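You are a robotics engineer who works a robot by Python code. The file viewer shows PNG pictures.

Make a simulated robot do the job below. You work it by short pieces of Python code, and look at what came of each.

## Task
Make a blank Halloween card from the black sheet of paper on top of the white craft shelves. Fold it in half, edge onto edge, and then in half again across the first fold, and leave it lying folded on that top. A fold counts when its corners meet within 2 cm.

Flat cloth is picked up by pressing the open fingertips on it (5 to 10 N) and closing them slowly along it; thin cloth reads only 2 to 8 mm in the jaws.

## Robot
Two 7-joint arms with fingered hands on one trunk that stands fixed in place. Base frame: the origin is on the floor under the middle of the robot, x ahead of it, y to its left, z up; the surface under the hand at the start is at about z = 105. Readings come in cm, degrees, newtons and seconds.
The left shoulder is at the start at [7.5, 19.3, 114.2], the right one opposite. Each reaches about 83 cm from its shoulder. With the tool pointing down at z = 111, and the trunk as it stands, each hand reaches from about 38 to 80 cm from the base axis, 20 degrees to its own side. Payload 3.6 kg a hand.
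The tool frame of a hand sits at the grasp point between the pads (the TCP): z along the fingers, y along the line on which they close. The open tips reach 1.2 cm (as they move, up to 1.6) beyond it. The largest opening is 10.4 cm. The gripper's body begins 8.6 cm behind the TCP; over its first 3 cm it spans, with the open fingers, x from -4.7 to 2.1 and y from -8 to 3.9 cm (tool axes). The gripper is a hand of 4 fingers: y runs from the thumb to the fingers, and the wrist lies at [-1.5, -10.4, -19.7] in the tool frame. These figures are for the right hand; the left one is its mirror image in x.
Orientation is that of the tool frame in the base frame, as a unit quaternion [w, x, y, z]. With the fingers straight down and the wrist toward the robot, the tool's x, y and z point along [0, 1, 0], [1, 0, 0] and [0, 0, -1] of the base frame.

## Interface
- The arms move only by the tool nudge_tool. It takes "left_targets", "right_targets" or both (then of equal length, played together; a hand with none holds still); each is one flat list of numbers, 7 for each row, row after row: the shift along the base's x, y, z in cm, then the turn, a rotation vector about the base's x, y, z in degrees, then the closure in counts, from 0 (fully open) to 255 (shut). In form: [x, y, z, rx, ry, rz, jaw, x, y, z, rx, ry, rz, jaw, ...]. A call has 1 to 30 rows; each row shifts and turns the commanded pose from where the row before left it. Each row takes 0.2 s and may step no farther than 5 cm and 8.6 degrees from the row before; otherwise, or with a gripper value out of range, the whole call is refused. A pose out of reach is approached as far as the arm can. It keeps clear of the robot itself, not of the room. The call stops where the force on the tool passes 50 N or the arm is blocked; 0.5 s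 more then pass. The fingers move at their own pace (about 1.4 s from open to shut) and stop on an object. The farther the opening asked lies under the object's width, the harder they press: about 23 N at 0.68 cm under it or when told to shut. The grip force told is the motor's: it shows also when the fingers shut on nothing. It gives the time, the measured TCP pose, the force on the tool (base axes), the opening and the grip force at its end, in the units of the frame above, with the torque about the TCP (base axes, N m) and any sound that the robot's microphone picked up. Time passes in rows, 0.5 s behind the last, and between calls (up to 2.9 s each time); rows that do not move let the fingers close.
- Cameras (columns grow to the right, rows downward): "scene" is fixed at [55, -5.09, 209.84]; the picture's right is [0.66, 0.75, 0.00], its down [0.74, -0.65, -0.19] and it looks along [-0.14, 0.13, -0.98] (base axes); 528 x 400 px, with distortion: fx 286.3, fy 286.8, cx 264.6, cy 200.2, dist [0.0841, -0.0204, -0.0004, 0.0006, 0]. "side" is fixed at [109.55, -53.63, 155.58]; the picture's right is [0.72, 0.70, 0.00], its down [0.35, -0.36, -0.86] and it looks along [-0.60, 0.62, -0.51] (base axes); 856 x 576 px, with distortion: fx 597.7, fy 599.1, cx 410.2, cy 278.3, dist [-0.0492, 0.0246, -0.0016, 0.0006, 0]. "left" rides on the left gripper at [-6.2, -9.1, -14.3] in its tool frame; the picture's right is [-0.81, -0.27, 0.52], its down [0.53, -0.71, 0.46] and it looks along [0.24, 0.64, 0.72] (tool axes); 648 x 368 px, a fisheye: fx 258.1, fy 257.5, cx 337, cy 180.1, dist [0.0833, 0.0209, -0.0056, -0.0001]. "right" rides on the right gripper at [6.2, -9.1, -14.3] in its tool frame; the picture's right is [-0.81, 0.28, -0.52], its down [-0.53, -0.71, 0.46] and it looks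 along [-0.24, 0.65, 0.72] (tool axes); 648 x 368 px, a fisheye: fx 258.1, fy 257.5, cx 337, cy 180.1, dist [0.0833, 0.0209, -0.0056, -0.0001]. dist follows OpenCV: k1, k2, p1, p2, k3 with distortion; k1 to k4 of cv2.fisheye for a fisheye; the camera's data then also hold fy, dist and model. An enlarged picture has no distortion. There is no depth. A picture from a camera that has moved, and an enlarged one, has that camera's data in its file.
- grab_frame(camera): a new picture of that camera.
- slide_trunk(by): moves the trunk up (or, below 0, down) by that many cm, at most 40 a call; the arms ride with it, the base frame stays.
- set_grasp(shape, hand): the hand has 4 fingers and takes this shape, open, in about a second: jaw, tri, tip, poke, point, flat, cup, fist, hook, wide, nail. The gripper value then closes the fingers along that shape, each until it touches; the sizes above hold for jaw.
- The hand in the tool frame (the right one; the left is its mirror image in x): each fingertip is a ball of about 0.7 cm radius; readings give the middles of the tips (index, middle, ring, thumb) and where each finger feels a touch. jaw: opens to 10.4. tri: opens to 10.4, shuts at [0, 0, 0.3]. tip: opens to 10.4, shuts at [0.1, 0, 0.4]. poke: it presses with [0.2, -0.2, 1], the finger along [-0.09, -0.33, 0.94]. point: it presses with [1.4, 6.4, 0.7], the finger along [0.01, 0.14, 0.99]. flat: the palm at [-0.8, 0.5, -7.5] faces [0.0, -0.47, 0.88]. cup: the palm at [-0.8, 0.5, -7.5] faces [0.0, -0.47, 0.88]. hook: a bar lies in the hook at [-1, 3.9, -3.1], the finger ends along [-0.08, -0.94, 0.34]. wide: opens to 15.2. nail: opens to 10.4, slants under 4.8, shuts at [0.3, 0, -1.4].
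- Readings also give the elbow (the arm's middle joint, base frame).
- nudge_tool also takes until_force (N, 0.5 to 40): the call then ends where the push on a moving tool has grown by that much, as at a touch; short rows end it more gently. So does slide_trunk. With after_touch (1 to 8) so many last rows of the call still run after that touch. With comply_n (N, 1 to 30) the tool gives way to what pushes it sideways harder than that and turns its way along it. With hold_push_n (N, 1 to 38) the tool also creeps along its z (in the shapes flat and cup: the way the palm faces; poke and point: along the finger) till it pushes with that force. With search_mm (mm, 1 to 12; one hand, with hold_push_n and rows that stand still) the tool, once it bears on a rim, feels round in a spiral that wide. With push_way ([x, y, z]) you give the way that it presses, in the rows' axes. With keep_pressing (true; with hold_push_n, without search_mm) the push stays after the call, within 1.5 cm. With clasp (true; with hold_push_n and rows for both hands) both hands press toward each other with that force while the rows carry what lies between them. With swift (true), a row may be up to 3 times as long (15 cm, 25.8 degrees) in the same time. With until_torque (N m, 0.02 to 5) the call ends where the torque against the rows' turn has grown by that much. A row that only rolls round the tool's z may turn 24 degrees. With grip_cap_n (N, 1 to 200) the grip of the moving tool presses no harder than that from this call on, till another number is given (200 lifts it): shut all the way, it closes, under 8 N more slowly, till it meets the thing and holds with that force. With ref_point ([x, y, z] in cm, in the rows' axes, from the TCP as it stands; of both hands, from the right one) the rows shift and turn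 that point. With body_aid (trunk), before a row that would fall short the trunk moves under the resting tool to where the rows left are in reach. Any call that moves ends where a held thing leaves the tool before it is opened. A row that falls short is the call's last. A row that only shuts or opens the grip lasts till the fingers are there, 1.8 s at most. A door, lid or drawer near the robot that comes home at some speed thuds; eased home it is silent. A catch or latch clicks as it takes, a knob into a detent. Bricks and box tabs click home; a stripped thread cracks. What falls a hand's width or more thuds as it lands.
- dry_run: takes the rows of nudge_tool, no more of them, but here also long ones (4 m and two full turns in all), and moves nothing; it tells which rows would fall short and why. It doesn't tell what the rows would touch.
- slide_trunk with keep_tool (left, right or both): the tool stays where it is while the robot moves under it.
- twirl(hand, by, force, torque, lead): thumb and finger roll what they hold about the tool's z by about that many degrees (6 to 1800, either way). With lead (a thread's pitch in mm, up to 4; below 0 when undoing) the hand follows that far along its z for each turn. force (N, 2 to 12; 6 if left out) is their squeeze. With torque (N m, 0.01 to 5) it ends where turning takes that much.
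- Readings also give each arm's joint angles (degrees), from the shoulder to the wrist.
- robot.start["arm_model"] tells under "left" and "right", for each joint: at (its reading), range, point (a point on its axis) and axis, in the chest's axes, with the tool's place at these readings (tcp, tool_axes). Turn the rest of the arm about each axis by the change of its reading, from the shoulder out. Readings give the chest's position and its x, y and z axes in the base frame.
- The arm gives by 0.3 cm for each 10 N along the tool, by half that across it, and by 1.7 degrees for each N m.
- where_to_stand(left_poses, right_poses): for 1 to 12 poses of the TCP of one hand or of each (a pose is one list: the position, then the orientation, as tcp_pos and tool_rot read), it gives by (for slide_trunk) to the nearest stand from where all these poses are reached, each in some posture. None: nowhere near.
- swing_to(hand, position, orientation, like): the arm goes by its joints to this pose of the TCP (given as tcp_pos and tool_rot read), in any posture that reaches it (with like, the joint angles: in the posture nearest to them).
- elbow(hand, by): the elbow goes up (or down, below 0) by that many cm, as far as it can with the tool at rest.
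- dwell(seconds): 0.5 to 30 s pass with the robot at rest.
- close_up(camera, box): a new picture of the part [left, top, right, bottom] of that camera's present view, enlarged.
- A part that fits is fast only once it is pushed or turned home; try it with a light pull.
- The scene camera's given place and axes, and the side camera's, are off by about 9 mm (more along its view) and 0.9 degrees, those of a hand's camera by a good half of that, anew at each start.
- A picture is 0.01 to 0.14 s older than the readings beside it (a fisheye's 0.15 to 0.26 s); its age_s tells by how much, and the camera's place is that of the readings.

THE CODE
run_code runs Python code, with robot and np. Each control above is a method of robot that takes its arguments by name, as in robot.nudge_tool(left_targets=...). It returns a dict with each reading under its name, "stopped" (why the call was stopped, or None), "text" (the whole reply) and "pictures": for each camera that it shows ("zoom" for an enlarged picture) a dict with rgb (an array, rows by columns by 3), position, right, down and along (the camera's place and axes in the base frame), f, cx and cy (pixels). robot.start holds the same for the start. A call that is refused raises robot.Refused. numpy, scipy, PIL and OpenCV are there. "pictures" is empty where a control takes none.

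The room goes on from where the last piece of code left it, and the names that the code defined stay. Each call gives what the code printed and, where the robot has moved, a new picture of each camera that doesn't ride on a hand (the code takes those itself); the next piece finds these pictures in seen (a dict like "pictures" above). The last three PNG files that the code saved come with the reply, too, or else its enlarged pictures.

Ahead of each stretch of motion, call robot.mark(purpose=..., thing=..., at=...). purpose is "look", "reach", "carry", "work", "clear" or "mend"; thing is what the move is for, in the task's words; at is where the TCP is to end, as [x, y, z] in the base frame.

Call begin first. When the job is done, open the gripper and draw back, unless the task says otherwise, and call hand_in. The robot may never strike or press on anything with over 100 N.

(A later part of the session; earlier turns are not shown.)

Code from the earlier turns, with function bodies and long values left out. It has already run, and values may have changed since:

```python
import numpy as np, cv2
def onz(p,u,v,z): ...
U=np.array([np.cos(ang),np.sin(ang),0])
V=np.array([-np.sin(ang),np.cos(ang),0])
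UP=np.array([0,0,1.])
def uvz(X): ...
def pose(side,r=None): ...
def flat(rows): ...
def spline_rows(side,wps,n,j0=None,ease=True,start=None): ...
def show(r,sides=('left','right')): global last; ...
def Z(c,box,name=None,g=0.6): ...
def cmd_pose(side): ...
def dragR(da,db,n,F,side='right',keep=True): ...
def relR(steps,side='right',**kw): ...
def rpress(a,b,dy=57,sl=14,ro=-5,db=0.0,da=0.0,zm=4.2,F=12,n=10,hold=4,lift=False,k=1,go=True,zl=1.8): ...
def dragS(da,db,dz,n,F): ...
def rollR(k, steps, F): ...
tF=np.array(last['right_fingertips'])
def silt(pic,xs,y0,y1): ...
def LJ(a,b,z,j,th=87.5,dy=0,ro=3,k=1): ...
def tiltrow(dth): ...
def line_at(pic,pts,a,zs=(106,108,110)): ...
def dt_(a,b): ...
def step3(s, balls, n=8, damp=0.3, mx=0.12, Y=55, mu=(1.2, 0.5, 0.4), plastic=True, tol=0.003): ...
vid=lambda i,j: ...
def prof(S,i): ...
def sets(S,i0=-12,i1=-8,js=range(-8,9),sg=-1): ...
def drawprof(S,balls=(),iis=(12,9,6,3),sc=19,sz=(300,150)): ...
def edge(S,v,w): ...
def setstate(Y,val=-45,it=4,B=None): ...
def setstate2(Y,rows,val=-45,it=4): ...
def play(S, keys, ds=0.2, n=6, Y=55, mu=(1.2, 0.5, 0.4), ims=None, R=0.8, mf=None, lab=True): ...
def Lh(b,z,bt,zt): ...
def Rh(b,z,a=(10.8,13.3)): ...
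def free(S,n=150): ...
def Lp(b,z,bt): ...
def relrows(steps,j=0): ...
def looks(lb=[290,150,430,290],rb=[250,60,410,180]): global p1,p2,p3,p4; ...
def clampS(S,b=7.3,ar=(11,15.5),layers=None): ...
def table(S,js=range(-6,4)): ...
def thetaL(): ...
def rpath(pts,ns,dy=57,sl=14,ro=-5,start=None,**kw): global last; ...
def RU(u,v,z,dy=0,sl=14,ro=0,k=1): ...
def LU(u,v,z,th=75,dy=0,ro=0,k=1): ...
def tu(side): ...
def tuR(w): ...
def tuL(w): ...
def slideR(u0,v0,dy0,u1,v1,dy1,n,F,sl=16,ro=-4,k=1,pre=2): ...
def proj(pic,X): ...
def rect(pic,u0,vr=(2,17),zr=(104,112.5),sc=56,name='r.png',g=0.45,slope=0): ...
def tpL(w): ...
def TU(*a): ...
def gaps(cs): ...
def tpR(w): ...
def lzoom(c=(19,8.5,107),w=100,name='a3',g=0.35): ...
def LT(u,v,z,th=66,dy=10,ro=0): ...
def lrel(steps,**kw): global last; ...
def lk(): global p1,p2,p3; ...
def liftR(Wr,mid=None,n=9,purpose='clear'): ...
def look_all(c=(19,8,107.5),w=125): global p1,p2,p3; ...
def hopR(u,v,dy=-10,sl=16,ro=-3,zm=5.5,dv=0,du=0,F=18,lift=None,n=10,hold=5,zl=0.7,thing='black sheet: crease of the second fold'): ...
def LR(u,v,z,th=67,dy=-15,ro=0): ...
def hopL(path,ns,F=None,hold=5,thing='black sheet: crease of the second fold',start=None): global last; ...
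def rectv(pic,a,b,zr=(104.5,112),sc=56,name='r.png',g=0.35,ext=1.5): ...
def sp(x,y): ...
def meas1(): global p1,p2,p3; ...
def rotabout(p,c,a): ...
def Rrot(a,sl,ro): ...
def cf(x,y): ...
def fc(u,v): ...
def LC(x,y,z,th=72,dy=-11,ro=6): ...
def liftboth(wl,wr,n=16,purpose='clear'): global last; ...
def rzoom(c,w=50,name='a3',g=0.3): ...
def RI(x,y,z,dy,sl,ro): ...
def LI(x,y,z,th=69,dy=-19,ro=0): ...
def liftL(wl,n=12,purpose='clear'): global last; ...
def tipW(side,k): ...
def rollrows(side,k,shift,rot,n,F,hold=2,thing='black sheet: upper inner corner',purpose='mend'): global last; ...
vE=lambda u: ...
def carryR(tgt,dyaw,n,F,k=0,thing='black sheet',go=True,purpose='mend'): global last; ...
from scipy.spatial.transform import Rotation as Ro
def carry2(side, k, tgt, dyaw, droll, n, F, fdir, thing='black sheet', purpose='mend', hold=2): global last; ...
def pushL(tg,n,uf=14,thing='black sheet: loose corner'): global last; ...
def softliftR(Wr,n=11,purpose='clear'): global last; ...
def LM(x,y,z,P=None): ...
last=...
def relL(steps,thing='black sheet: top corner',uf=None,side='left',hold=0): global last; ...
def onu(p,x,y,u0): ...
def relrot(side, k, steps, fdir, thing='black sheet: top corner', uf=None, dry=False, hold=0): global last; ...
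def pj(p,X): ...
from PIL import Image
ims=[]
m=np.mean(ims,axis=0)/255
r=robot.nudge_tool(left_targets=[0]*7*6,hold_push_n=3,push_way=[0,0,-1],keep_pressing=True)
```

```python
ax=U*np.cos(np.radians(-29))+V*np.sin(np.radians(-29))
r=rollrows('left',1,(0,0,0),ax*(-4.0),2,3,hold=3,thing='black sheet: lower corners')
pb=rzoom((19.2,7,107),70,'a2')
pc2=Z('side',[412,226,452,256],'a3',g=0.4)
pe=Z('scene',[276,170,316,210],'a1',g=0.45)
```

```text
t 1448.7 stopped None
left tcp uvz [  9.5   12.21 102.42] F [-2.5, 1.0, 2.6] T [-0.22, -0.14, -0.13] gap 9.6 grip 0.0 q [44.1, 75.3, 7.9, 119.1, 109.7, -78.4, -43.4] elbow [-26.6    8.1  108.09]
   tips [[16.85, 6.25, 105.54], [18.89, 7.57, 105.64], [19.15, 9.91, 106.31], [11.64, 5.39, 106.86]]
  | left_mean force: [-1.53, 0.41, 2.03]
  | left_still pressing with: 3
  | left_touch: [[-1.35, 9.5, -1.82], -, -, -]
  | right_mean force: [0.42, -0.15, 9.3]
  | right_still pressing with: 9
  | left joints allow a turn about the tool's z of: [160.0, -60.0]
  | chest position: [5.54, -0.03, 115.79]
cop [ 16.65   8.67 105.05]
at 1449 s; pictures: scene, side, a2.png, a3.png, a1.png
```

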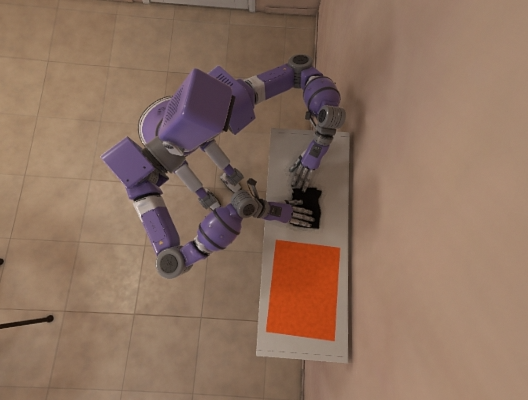

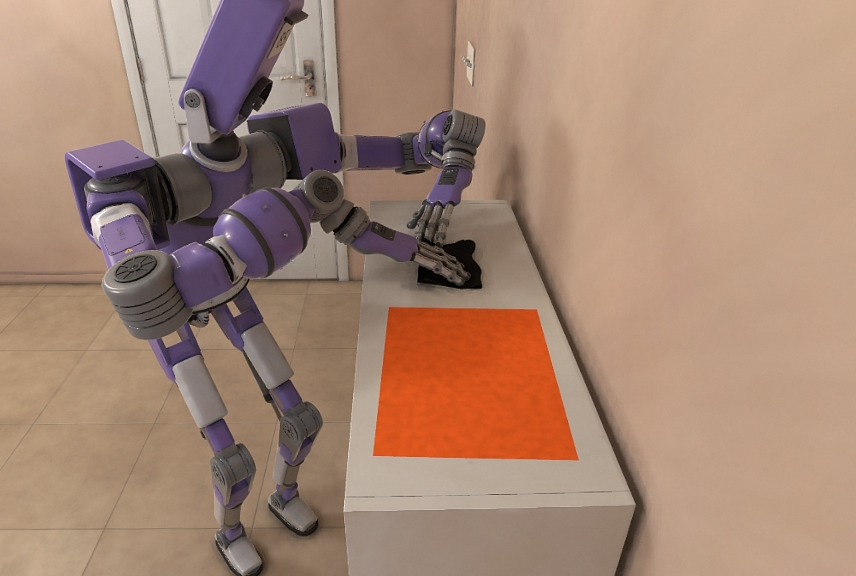

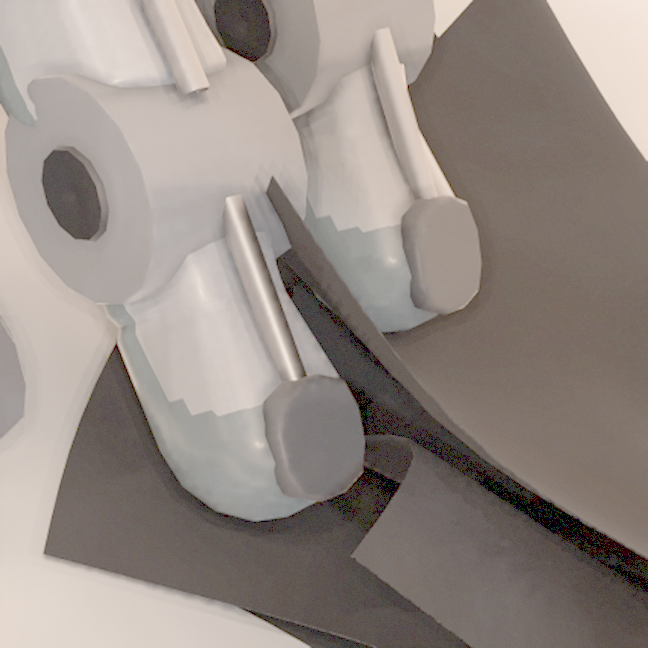

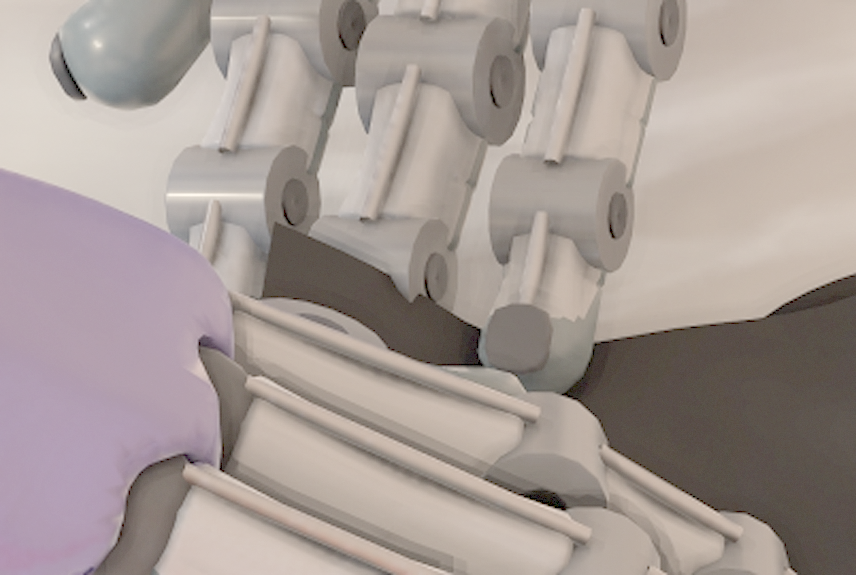

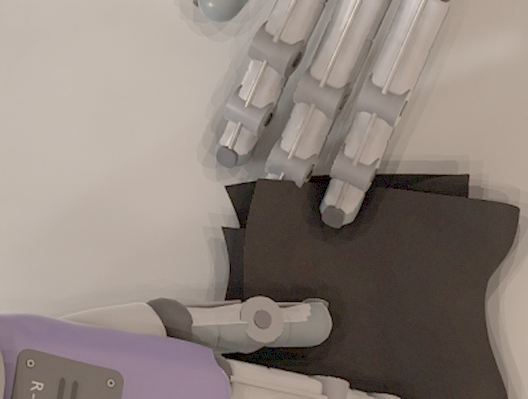

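```python
robot.mark(purpose='mend',thing='black sheet: lower corners',at=pose('left')[0].round(1).tolist())
r=robot.nudge_tool(left_targets=[0]*7*4,hold_push_n=6,push_way=[0,0,-1],keep_pressing=True);show(r,('left',))
print('D',TU((pb,272,178),(pc2,275,223),(pe,256,179)))
print('A',TU((pb,353,557),(pe,220,227)))
print('B',TU((pb,44,553),(pe,224,186)))
# D front edge: scene points -> height from right camera edge
edgeR=np.array([(272,178),(300,215),(350,290),(400,350),(450,420),(520,480),(648,560)],float)
from scipy.optimize import minimize_scalar
def hedge(ps,xy,pr,E):
    best=None
    for z in np.arange(105,109.5,0.02):
        X=onz(ps,*xy,z);q=pj(pr,X)
        dd=min(np.linalg.norm(q-(a+np.clip((q-a)@(b-a)/((b-a)@(b-a)),0,1)*(b-a))) for a,b in zip(E[:-1],E[1:]))
        if best is None or dd<best[0]: best=(dd,uvz(X))
    return best[1].round(2),round(best[0],1)
for xy in [(253,195),(249,212),(245,232),(243,255),(243,280)]:
    print(xy,hedge(pe,xy,pb,edgeR))
```

```text
t 1450.2 stopped None
left tcp uvz [  9.55  12.16 102.26] F [-1.1, 0.9, 2.5] T [-0.28, -0.15, -0.14] gap 9.6 grip 0.1 q [43.2, 74.8, 8.6, 119.0, 109.6, -78.4, -43.8] elbow [-26.56   7.98 107.78]
   tips [[16.86, 6.02, 105.5], [19.02, 7.37, 105.84], [19.18, 9.84, 106.19], [11.66, 5.34, 106.71]]
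  | left_mean force: [-1.8, 0.66, 3.62]
  | left_still pressing with: 6
  | left_touch: [[-1.33, 9.56, -2.09], -, -, -]
  | right_mean force: [0.72, -0.15, 9.31]
  | right_still pressing with: 9
  | left joints allow a turn about the tool's z of: [160.0, -60.0]
  | chest position: [5.55, -0.02, 115.78]
D (array([ 18.49,   6.54, 107.91]), array([0.16, 0.07, 0.11]))
A (array([ 19.97,   5.38, 106.5 ]), array([0.13, 0.13]))
B (array([ 18.15,   5.61, 105.18]), array([0.11, 0.11]))
(253, 195) (array([ 19.14,   6.44, 107.66]), np.float64(0.3))
(249, 212) (array([ 19.73,   6.32, 107.46]), np.float64(0.8))
(245, 232) (array([ 20.43,   6.2 , 107.28]), np.float64(0.0))
(243, 255) (array([ 21.28,   6.13, 107.26]), np.float64(0.4))
(243, 280) (array([ 22.16,   6.16, 107.08]), np.float64(73.5))
at 1451 s; pictures: scene, side
```

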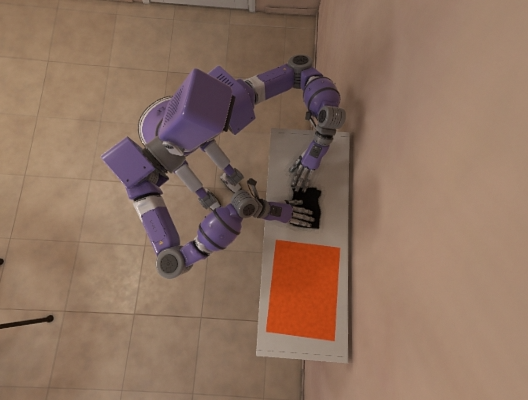

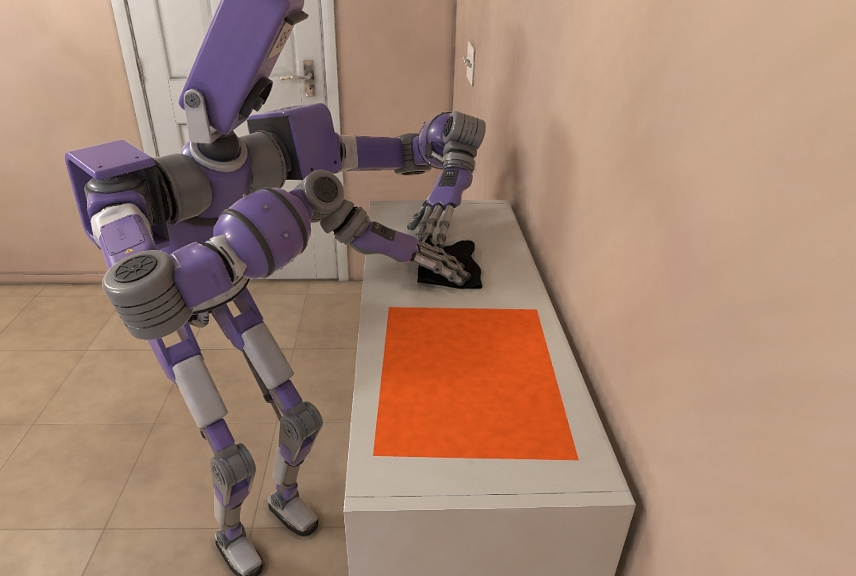

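```python
PR=(-10,28,-36)
w=RU(20.6,4.8,3.1,*PR,0);print(tuR(w));print(tuR(RU(20.5,6.3,0.9,*PR,0)))
p,R=pose('right');st=cmd_pose('right');dz=p[2]-st[0][2]
rows=[[0,0,max(dz,0)/2+0.1,0,0,0,0]]*2+[[0,0,0.3,0,0,0,0],[0,0,0.45,0,0,0,0],[0,0,0.6,0,0,0,0]]
s2=(st[0]+UP*sum(r[2] for r in rows),st[1])
wm=RU(24.0,7.0,5.5,-9,24,-20,0)
rows+=spline_rows('right',[(s2[0]+UP*2.3,st[1],0),wm,w],13,j0=0,start=s2)
print(robot.dry_run(right_targets=flat(rows))['text'][:400])
# tips along the way
P,Rr=st[0].copy(),st[1].copy()
for i,r_ in enumerate(rows):
    P=P+np.array(r_[:3]);Rr=Ro.from_rotvec(np.radians(r_[3:6])).as_matrix()@Rr
    if i>=4: print(i,tuR((P,Rr)))
```

```text
[[20.6, 4.8, 108.1], [22.8, 6.0, 108.7], [24.4, 5.6, 110.4], [17.5, 0.5, 108.9]]
[[20.5, 6.3, 105.9], [22.7, 7.5, 106.5], [24.3, 7.1, 108.2], [17.4, 2.0, 106.7]]
every row is in reach
right fingertips at the last pose, as now bent (base frame): [[44.6, 15.1, 108.2], [47.1, 14.5, 108.8], [47.9, 13.0, 110.4], [39.4, 14.2, 109.1]]
4 [[27.1, 12.5, 107.6], [29.6, 13.2, 107.1], [31.6, 12.0, 107.5], [23.8, 8.6, 109.2]]
5 [[27.1, 12.5, 109.1], [29.6, 13.2, 108.6], [31.6, 12.0, 109.0], [23.8, 8.6, 110.7]]
6 [[27.0, 12.5, 110.0], [29.5, 13.2, 109.6], [31.5, 12.0, 110.0], [23.7, 8.6, 111.6]]
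7 [[26.6, 12.2, 110.4], [29.1, 12.9, 110.1], [31.2, 11.8, 110.6], [23.3, 8.3, 111.9]]
8 [[26.3, 11.4, 110.7], [28.8, 12.1, 110.5], [30.8, 11.1, 111.1], [23.0, 7.5, 112.2]]
9 [[25.8, 10.2, 110.9], [28.3, 11.0, 110.8], [30.3, 10.0, 111.6], [22.5, 6.2, 112.3]]
10 [[25.3, 8.8, 110.9], [27.7, 9.7, 110.9], [29.7, 8.7, 111.8], [22.0, 4.8, 112.2]]
11 [[24.6, 7.6, 110.8], [27.1, 8.5, 110.9], [29.0, 7.6, 111.9], [21.3, 3.6, 112.0]]
12 [[23.8, 6.9, 110.4], [26.2, 7.8, 110.6], [28.1, 7.0, 111.8], [20.5, 2.8, 111.5]]
13 [[23.0, 6.4, 110.0], [25.3, 7.4, 110.3], [27.2, 6.7, 111.7], [19.7, 2.3, 111.1]]
14 [[22.2, 5.9, 109.6], [24.6, 7.0, 110.0], [26.3, 6.3, 111.4], [19.0, 1.7, 110.5]]
15 [[21.6, 5.5, 109.1], [23.9, 6.6, 109.6], [25.6, 6.0, 111.1], [18.4, 1.3, 110.0]]
16 [[21.0, 5.1, 108.6], [23.3, 6.3, 109.1], [25.0, 5.8, 110.7], [17.9, 0.9, 109.4]]
17 [[20.6, 4.8, 108.1], [22.8, 6.0, 108.7], [24.4, 5.6, 110.4], [17.5, 0.5, 108.9]]
at 1451 s; pictures: scene, side
```

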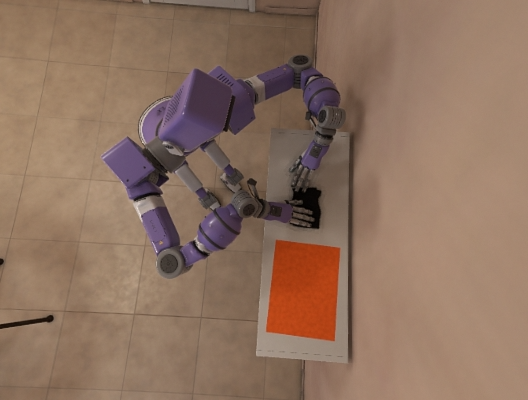

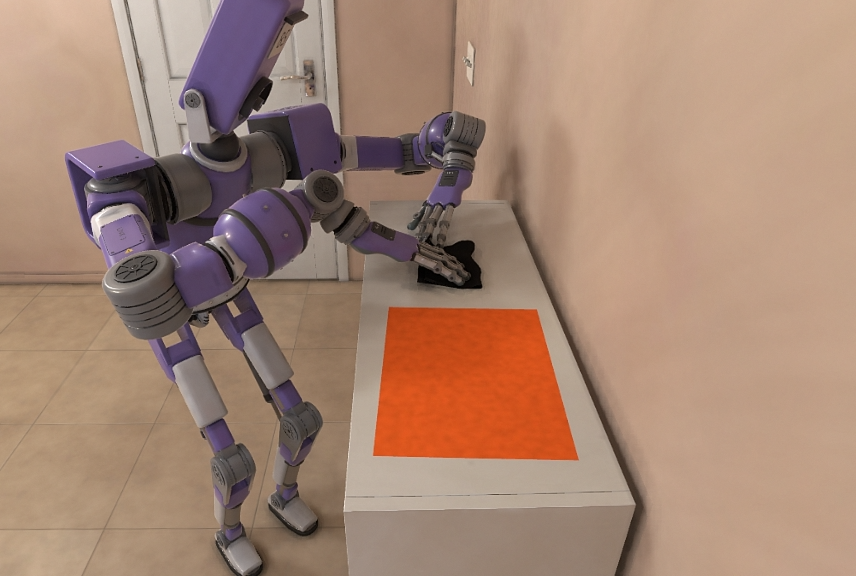

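```python
robot.mark(purpose='mend',thing='black sheet: top corner',at=w[0].round(1).tolist())
r=robot.nudge_tool(right_targets=flat(rows+[[0]*7]),until_force=None) if False else robot.nudge_tool(right_targets=flat(rows+[[0]*7]))
last={**last,**r};print(r['stopped'],r['right_contact_force'],tu('right'),tu('left'))
def look3(c=(19.5,6.5,107),wr=70):
    global pb,pc2,pe
    pb=rzoom(c,wr,'a2');pc2=Z('side',[402,222,452,256],'a3',g=0.4);pe=Z('scene',[274,172,310,208],'a1',g=0.45)
look3()
```

```text
None [0.3, -0.2, 0.4] [[20.8, 4.7, 108.1], [23.0, 6.0, 108.8], [24.6, 5.4, 110.4], [17.5, 0.5, 109.1]] [[16.8, 6.3, 105.6], [18.8, 7.7, 105.7], [19.3, 10.0, 106.5], [11.8, 5.4, 107.0]]
at 1455 s; pictures: scene, side, a2.png, a3.png, a1.png
```

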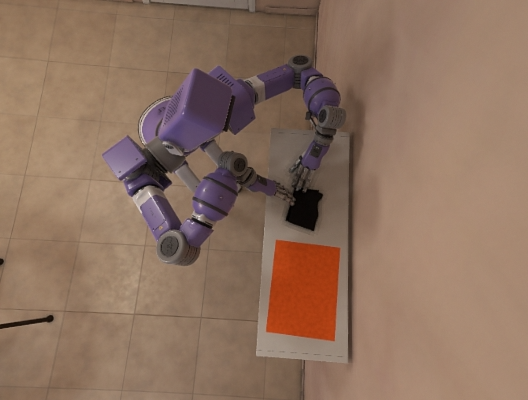

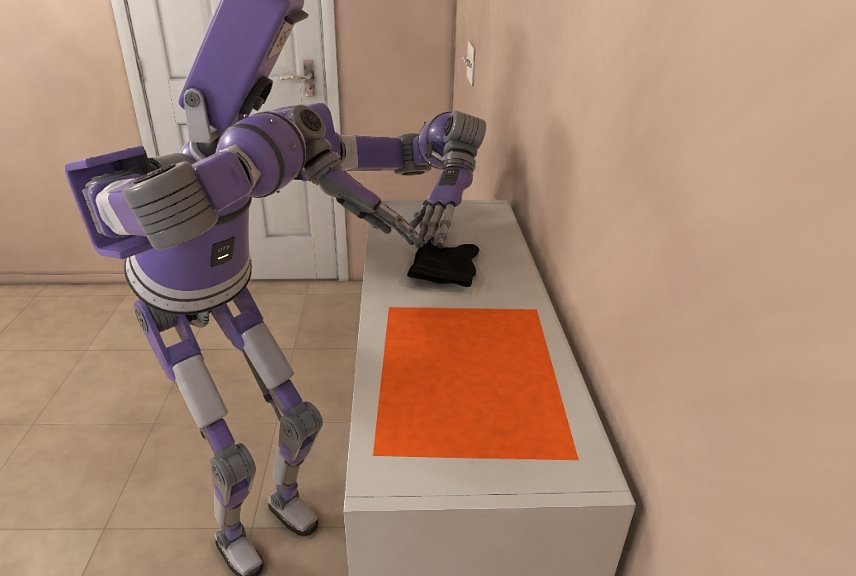

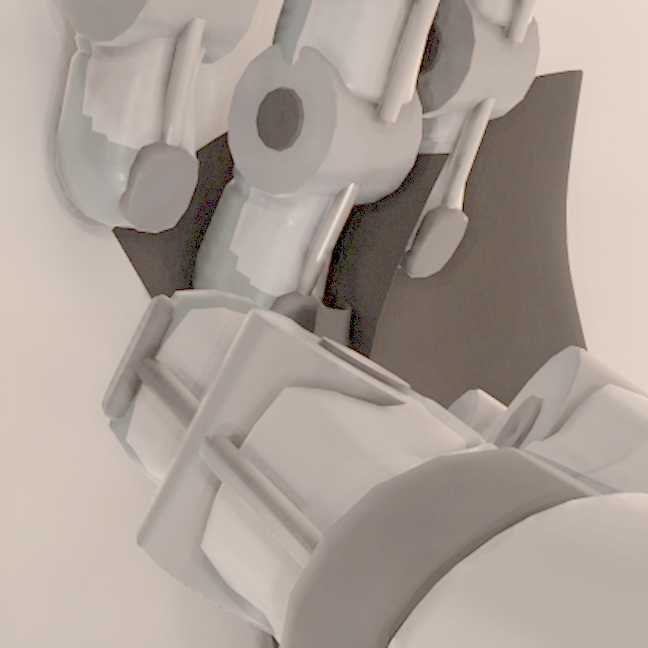

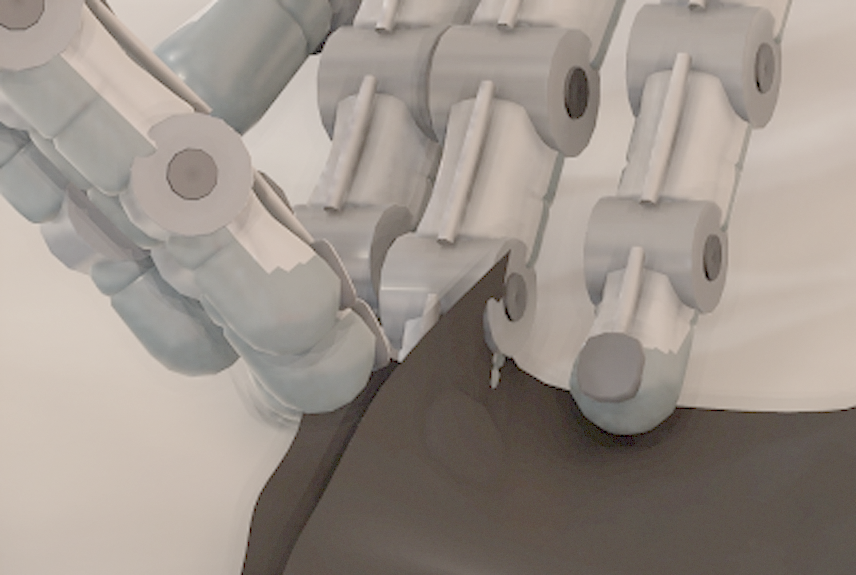

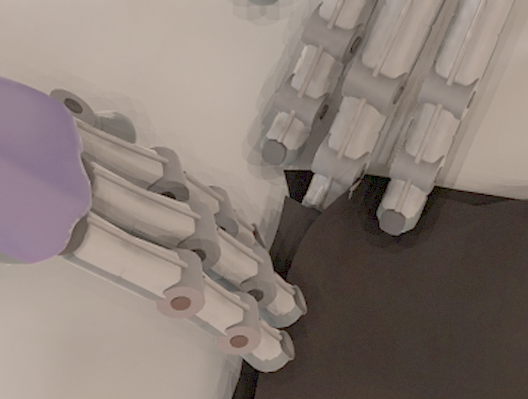

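```python
print('D',TU((pb,447,153),(pc2,510,248),(pe,365,174)))
print('B',TU((pb,113,228),(pe,284,170)))
print('A',uvz(onz(pe,285,197,106.3)),uvz(onz(pe,285,197,105.8)))
meas1()
pz=Z('side',[418,232,440,250],'a3',g=0.4)
```

```text
D (array([ 18.53,   8.58, 107.98]), array([0.09, 0.15, 0.09]))
B (array([ 17.72,   6.3 , 105.29]), array([0.07, 0.07]))
A [ 18.92   6.22 106.3 ] [ 18.81   6.26 105.8 ]
at 1455 s; pictures: a1.png, a2.png, a3.png
```

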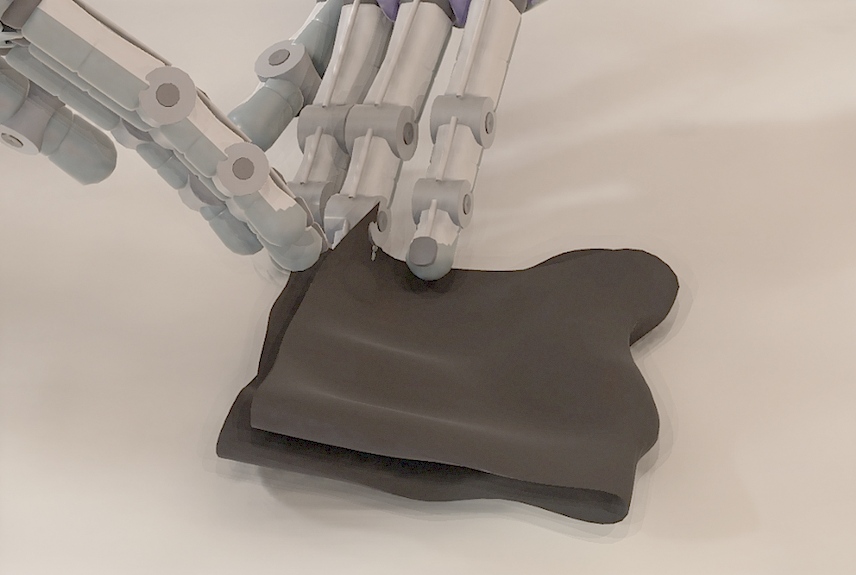

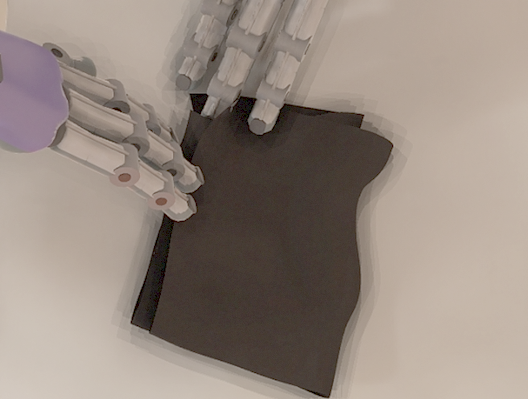

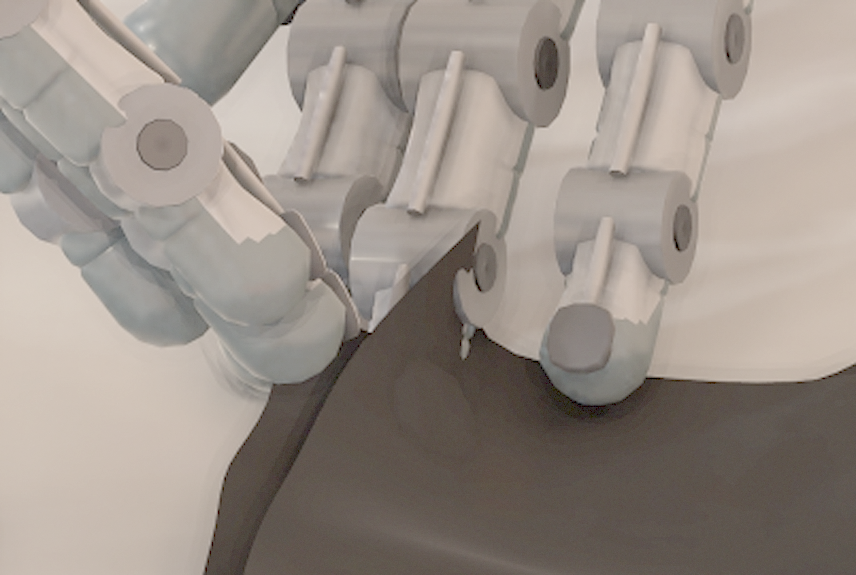

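```python
from PIL import ImageDraw
def over(p,pts,name,r=None):
    im=Image.fromarray((np.clip(p['rgb']/255.,0,1)**0.42*255).astype('uint8'));d=ImageDraw.Draw(im)
    for X,c,rad in pts:
        q=pj(p,X);z=(np.array(X)-np.array(p['position']))@np.array(p['along']);s=rad*p['f']/z
        d.ellipse([q[0]-s,q[1]-s,q[0]+s,q[1]+s],outline=c)
    im.save(name+'.png')
pts=[(tipW('right',k),'red',0.7) for k in range(3)]+[(tipW('left',k),'blue',0.7) for k in range(3)]
over(pc2,pts,'a3');over(pe,pts,'a1')
edgeS=np.array([(510,248),(440,315),(400,362),(365,415),(335,475),(300,535),(283,575)],float)
for xy in [(345,190),(322,210),(303,240),(288,270),(258,375)]:
    print(xy,hedge(pe,xy,pc2,edgeS))
print([uvz(onz(pe,*xy,106.2)) for xy in [(285,197),(277,230),(270,250),(240,365)]])
```

```text
(345, 190) (array([ 18.94,   8.04, 107.64]), np.float64(0.4))
(322, 210) (array([ 19.53,   7.34, 107.2 ]), np.float64(0.6))
(303, 240) (array([ 20.49,   6.75, 106.96]), np.float64(0.2))
(288, 270) (array([ 21.45,   6.3 , 106.7 ]), np.float64(0.4))
(258, 375) (array([ 25.02,   5.31, 107.16]), np.float64(0.3))
[array([ 18.9 ,   6.23, 106.2 ]), array([ 20.02,   5.97, 106.2 ]), array([ 20.7 ,   5.75, 106.2 ]), array([ 24.55,   4.81, 106.2 ])]
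at 1455 s; pictures: a3.png, a1.png
```

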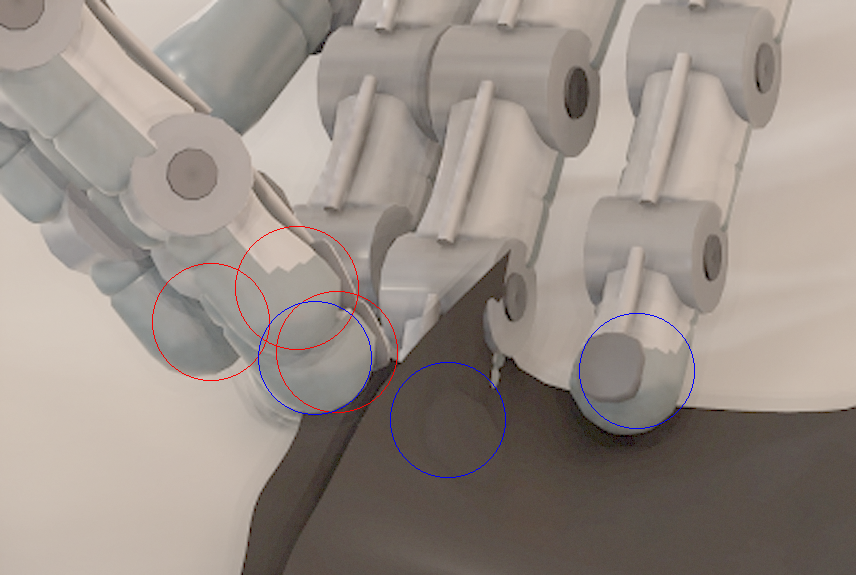

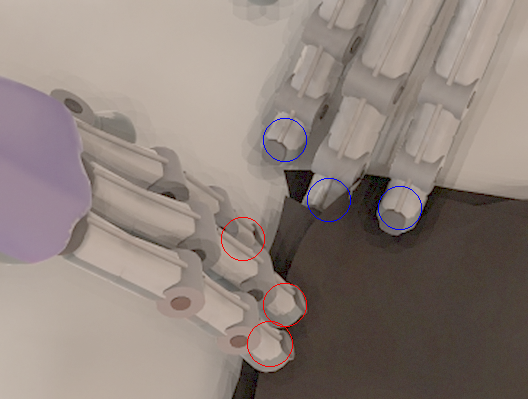

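```python
Ws=[RU(20.45,5.65,2.2,*PR,0),RU(20.42,5.95,1.35,*PR,0),RU(20.42,6.45,0.95,*PR,0)]
rows=spline_rows('right',Ws,6,j0=0,start=cmd_pose('right'))
print(robot.dry_run(right_targets=flat(rows))['text'][:60])
robot.mark(purpose='mend',thing='black sheet: top corner',at=Ws[-1][0].round(1).tolist())
r=robot.nudge_tool(right_targets=flat(rows),until_force=6);last={**last,**r};print(r['stopped'],r['right_contact_force'],tu('right'))
r=robot.nudge_tool(right_targets=[0]*7*4,hold_push_n=3.5,push_way=[0,0,-1],keep_pressing=True);show(r,('right',))
look3()
```

```text
every row is in reach
right fingertips at the last pose, as 
None [-0.5, 0.0, -0.1] [[20.4, 6.4, 106.0], [22.6, 7.7, 106.7], [24.2, 7.1, 108.3], [17.2, 2.1, 106.8]]
t 1457.8 stopped None
right tcp uvz [ 23.77  -3.04 105.12] F [-0.4, -1.6, 2.5] T [0.24, -0.08, 0.02] gap 0.01 grip 0.1 q [133.5, 10.5, -83.9, 122.7, 62.8, -94.5, 46.1] elbow [ 40.97 -27.36 122.74]
   tips [[20.58, 6.32, 105.85], [22.53, 7.59, 106.62], [24.26, 7.04, 108.21], [17.32, 2.04, 106.62]]
  | left_mean force: [0.82, -0.71, 5.94]
  | left_still pressing with: 6
  | left_touch: [[-1.13, 9.48, -1.83], -, -, -]
  | right_mean force: [-0.41, -0.47, 1.5]
  | right_still pressing with: 3.5
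  | right joints allow a turn about the tool's z of: [100.0, -150.0]
  | chest position: [5.57, -0.04, 115.86]
at 1458 s; pictures: scene, side, a2.png, a3.png, a1.png
```

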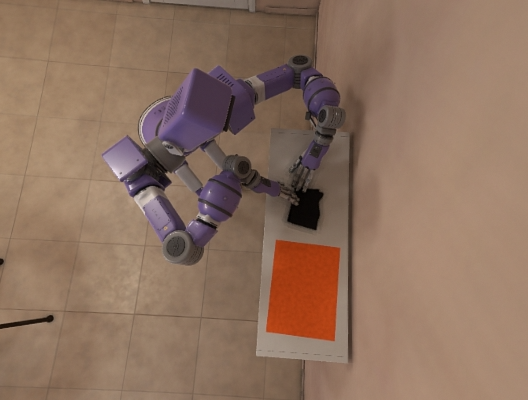

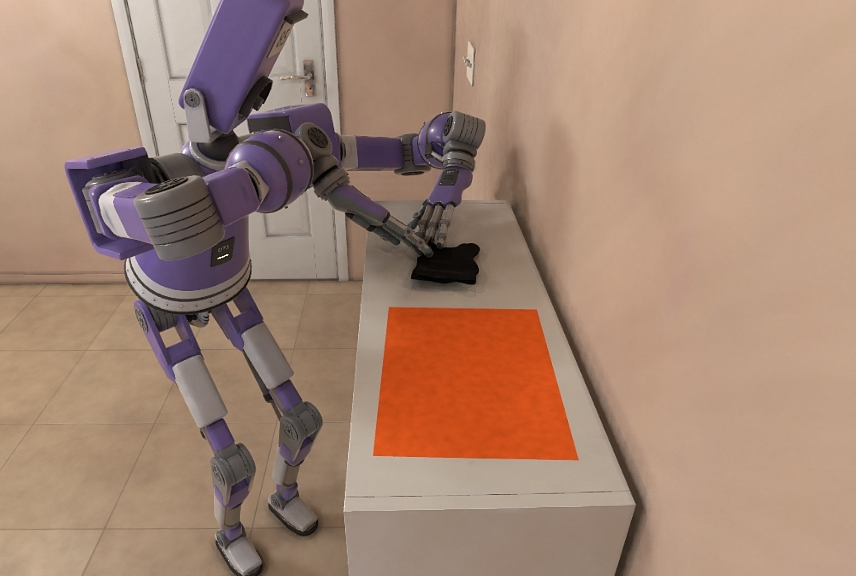

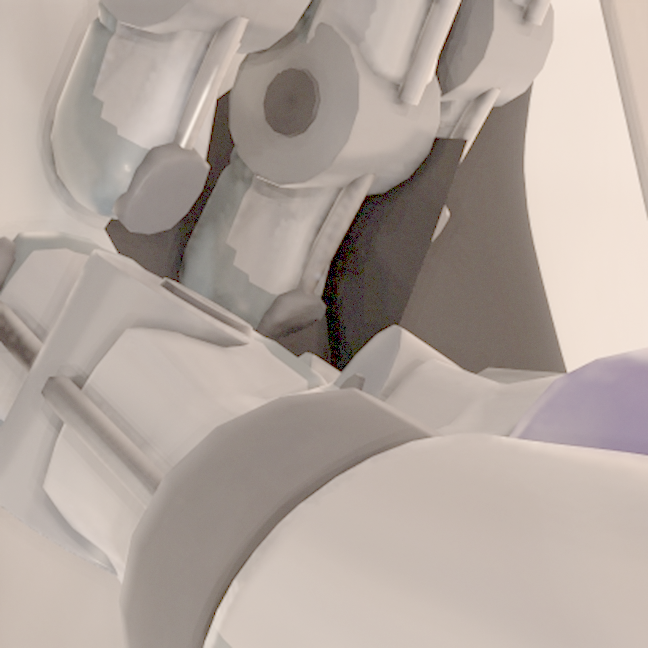

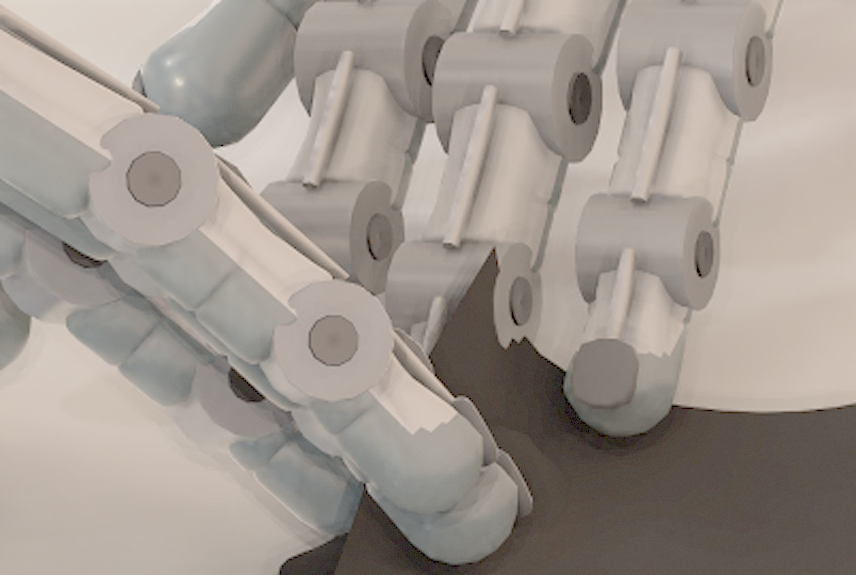

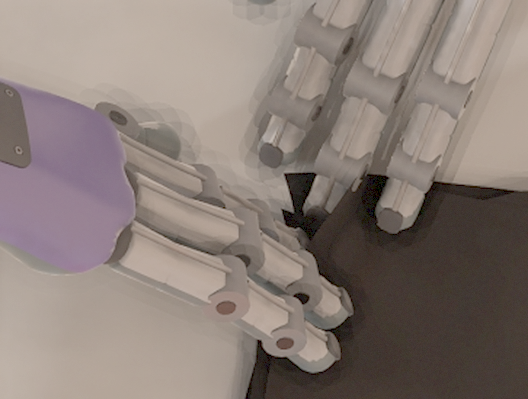

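```python
p,R=pose('left');st=cmd_pose('left');print((p-st[0]).round(2))
r=relrot('left',1,[(0,-0.05,0.45,0,2),(-0.95,-0.15,0.35,5,3)],-29,hold=1)
look3()
```

```text
[-0.01 -0.02  0.58]
end tips [[15.9, 6.0, 106.3], [17.9, 7.5, 106.4], [18.0, 9.7, 107.3], [10.7, 5.2, 107.2]]
None FL [-0.2, -0.5, 1.7] FR [-1.1, -0.2, 3.2] [[15.97, 6.15, 105.77], [17.68, 7.57, 105.78], [18.06, 9.78, 106.96]]
at 1460 s; pictures: scene, side, a2.png, a3.png, a1.png
```

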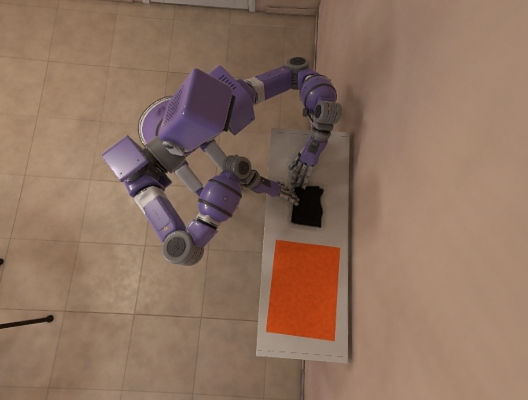

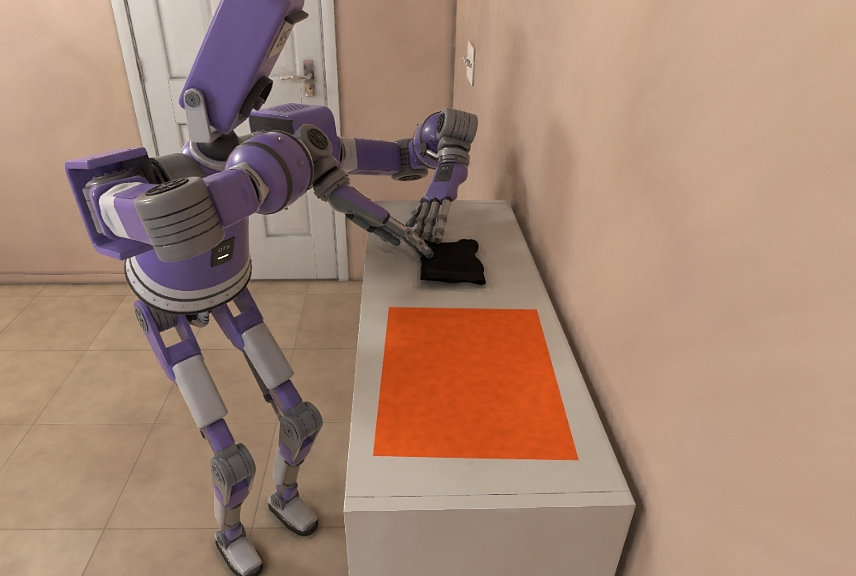

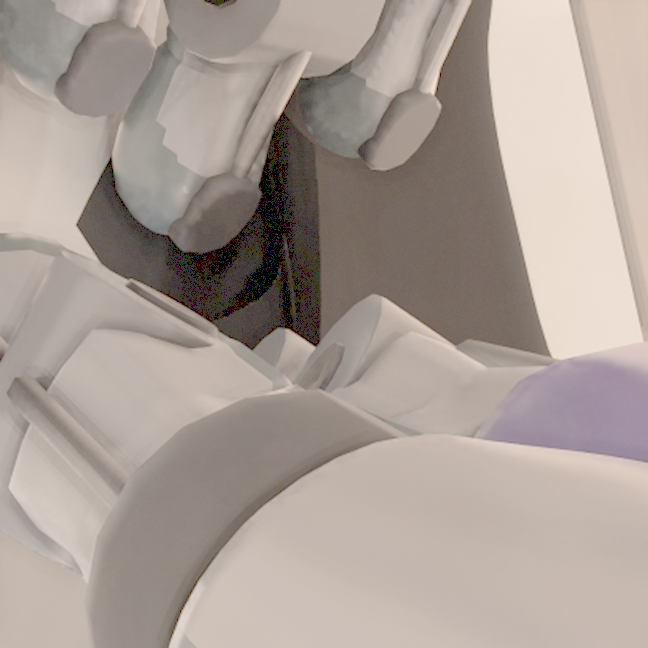

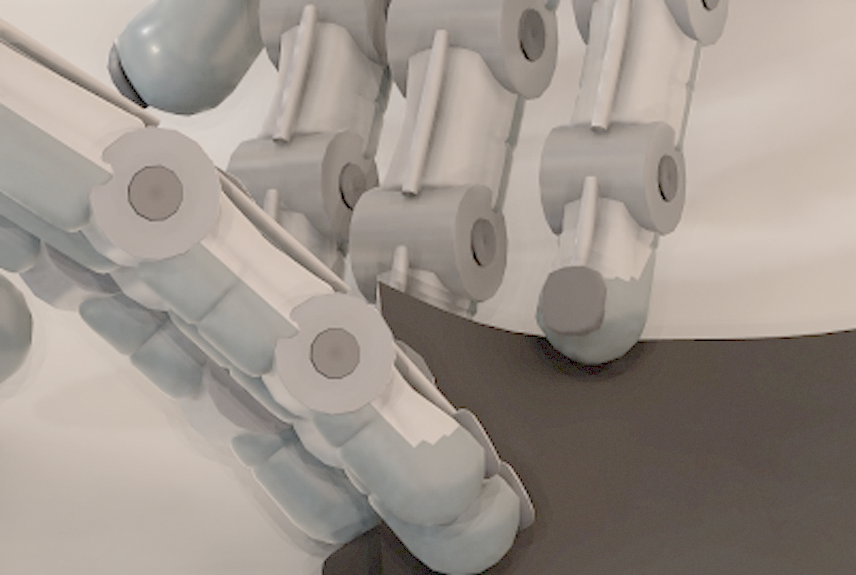

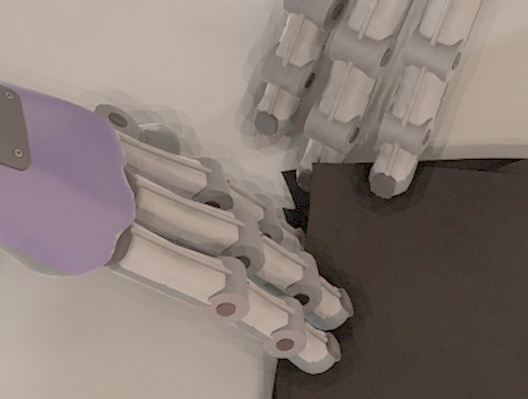

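```python
print('D',TU((pb,315,145),(pc2,380,282),(pe,312,164)))
print('B',TU((pb,77,226),(pe,281,172)))
print('A',uvz(onz(pe,283,209,105.4)))
print([uvz(onz(pe,*xy,106.9)) for xy in [(310,190),(308,215),(306,245)]],[uvz(onz(pe,*xy,106.3)) for xy in [(420,162),(520,172)]])
print(tu('right'),tu('left'))
pts=[(tipW('right',k),'red',0.7) for k in range(3)]+[(tipW('left',k),'blue',0.7) for k in range(3)]
pe2=Z('scene',[286,180,306,200],'a1',g=0.45)
over(pe2,pts,'a1')
meas1()
over(pe2,pts,'a3')
```

```text
D (array([ 17.96,   7.01, 107.27]), array([0.16, 0.12, 0.06]))
B (array([ 17.78,   6.2 , 105.25]), array([0.06, 0.06]))
A [ 19.13   6.24 105.4 ]
[array([ 18.8 ,   6.98, 106.9 ]), array([ 19.64,   6.92, 106.9 ]), array([ 20.64,   6.86, 106.9 ])] [array([ 17.63,  10.65, 106.3 ]), array([ 17.88,  13.94, 106.3 ])]
[[20.4, 6.4, 105.7], [22.5, 7.7, 106.4], [24.2, 7.1, 108.0], [17.3, 2.1, 106.4]] [[16.0, 6.1, 105.8], [17.7, 7.6, 105.8], [18.1, 9.8, 107.0], [10.8, 5.2, 106.9]]
at 1460 s; pictures: a1.png, a2.png, a3.png
```

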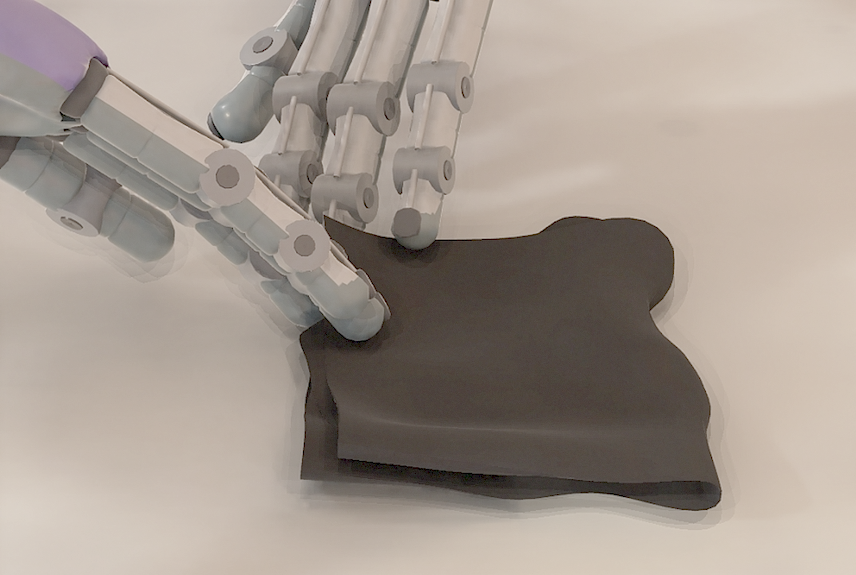

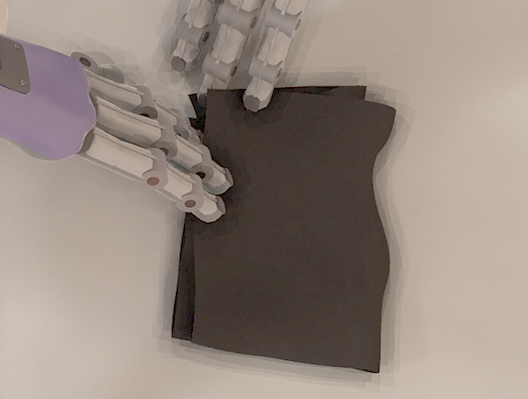

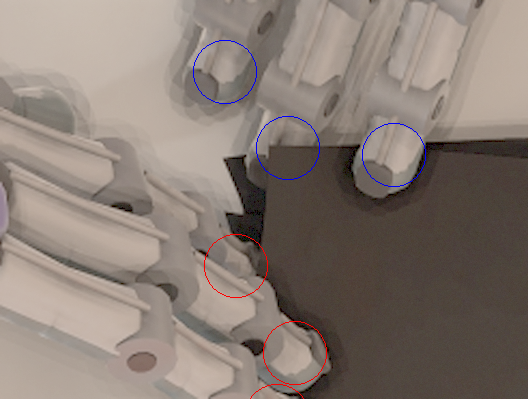

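```python
ax=U*np.cos(np.radians(-29))+V*np.sin(np.radians(-29))
r=rollrows('left',1,(0,0,0),ax*(-9.0),3,4.5,hold=3,thing='black sheet: lower corners')
PR2=(-8,16,-23)
w=RU(19.65,7.0,1.0,*PR2,0);print(tuR(w))
p,R=pose('right');st=cmd_pose('right');print((p-st[0]).round(2))
wm=RU(20.0,6.55,1.05,-9,21,-28,0)
rows=[[0,0,max(p[2]-st[0][2],0)+0.15,0,0,0,0]]
s2=(st[0]+UP*rows[0][2],st[1])
rows+=spline_rows('right',[wm,w],6,j0=0,start=s2)
print(robot.dry_run(right_targets=flat(rows))['text'][:60])
P,Rr=st[0].copy(),st[1].copy()
for i,r_ in enumerate(rows):
    P=P+np.array(r_[:3]);Rr=Ro.from_rotvec(np.radians(r_[3:6])).as_matrix()@Rr
    print(i,uvz(tF@Rr.T+P).round(2).tolist())
look3()
```

```text
t 1461.4 stopped None
left tcp uvz [  8.51  11.83 102.45] F [-0.7, 1.7, 3.2] T [-0.35, -0.17, -0.03] gap 9.61 grip 0.0 q [42.3, 76.4, 9.0, 117.6, 112.8, -80.0, -42.9] elbow [-26.99   8.05 108.86]
   tips [[15.92, 5.91, 105.57], [18.02, 7.44, 105.57], [18.3, 9.74, 106.15], [10.85, 5.29, 107.2]]
  | left_mean force: [-0.19, 0.71, 2.52]
  | left_still pressing with: 4.5
  | right_mean force: [-0.39, -0.32, 3.04]
  | right_still pressing with: 3.5
  | right_touch: [[1.35, 9.56, -1.82], -, -, -]
  | left joints allow a turn about the tool's z of: [150.0, -70.0]
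  | chest position: [5.57, -0.03, 115.86]
cop [ 18.48   8.02 105.05]
[[19.6, 7.0, 106.0], [22.0, 8.0, 106.5], [23.9, 7.1, 107.7], [16.5, 2.7, 106.4]]
[-0.09 -0.03  0.11]
every row is in reach
right fingertips at the last pose, as 
0 [[20.53, 6.46, 105.72], [22.74, 7.68, 106.36], [24.37, 7.19, 108.01], [17.45, 2.19, 106.52]]
1 [[20.38, 6.41, 105.83], [22.62, 7.6, 106.46], [24.28, 7.05, 108.05], [17.28, 2.14, 106.59]]
2 [[20.19, 6.4, 105.95], [22.46, 7.54, 106.55], [24.16, 6.91, 108.07], [17.06, 2.14, 106.63]]
3 [[20.03, 6.48, 106.03], [22.34, 7.56, 106.6], [24.08, 6.84, 108.03], [16.87, 2.23, 106.64]]
4 [[19.92, 6.66, 106.07], [22.26, 7.69, 106.61], [24.04, 6.89, 107.94], [16.75, 2.41, 106.59]]
5 [[19.77, 6.85, 106.05], [22.13, 7.85, 106.56], [23.95, 6.99, 107.81], [16.59, 2.6, 106.48]]
6 [[19.65, 7.0, 106.0], [22.02, 7.98, 106.49], [23.86, 7.08, 107.68], [16.46, 2.75, 106.37]]
at 1462 s; pictures: scene, side, a2.png, a3.png, a1.png
```

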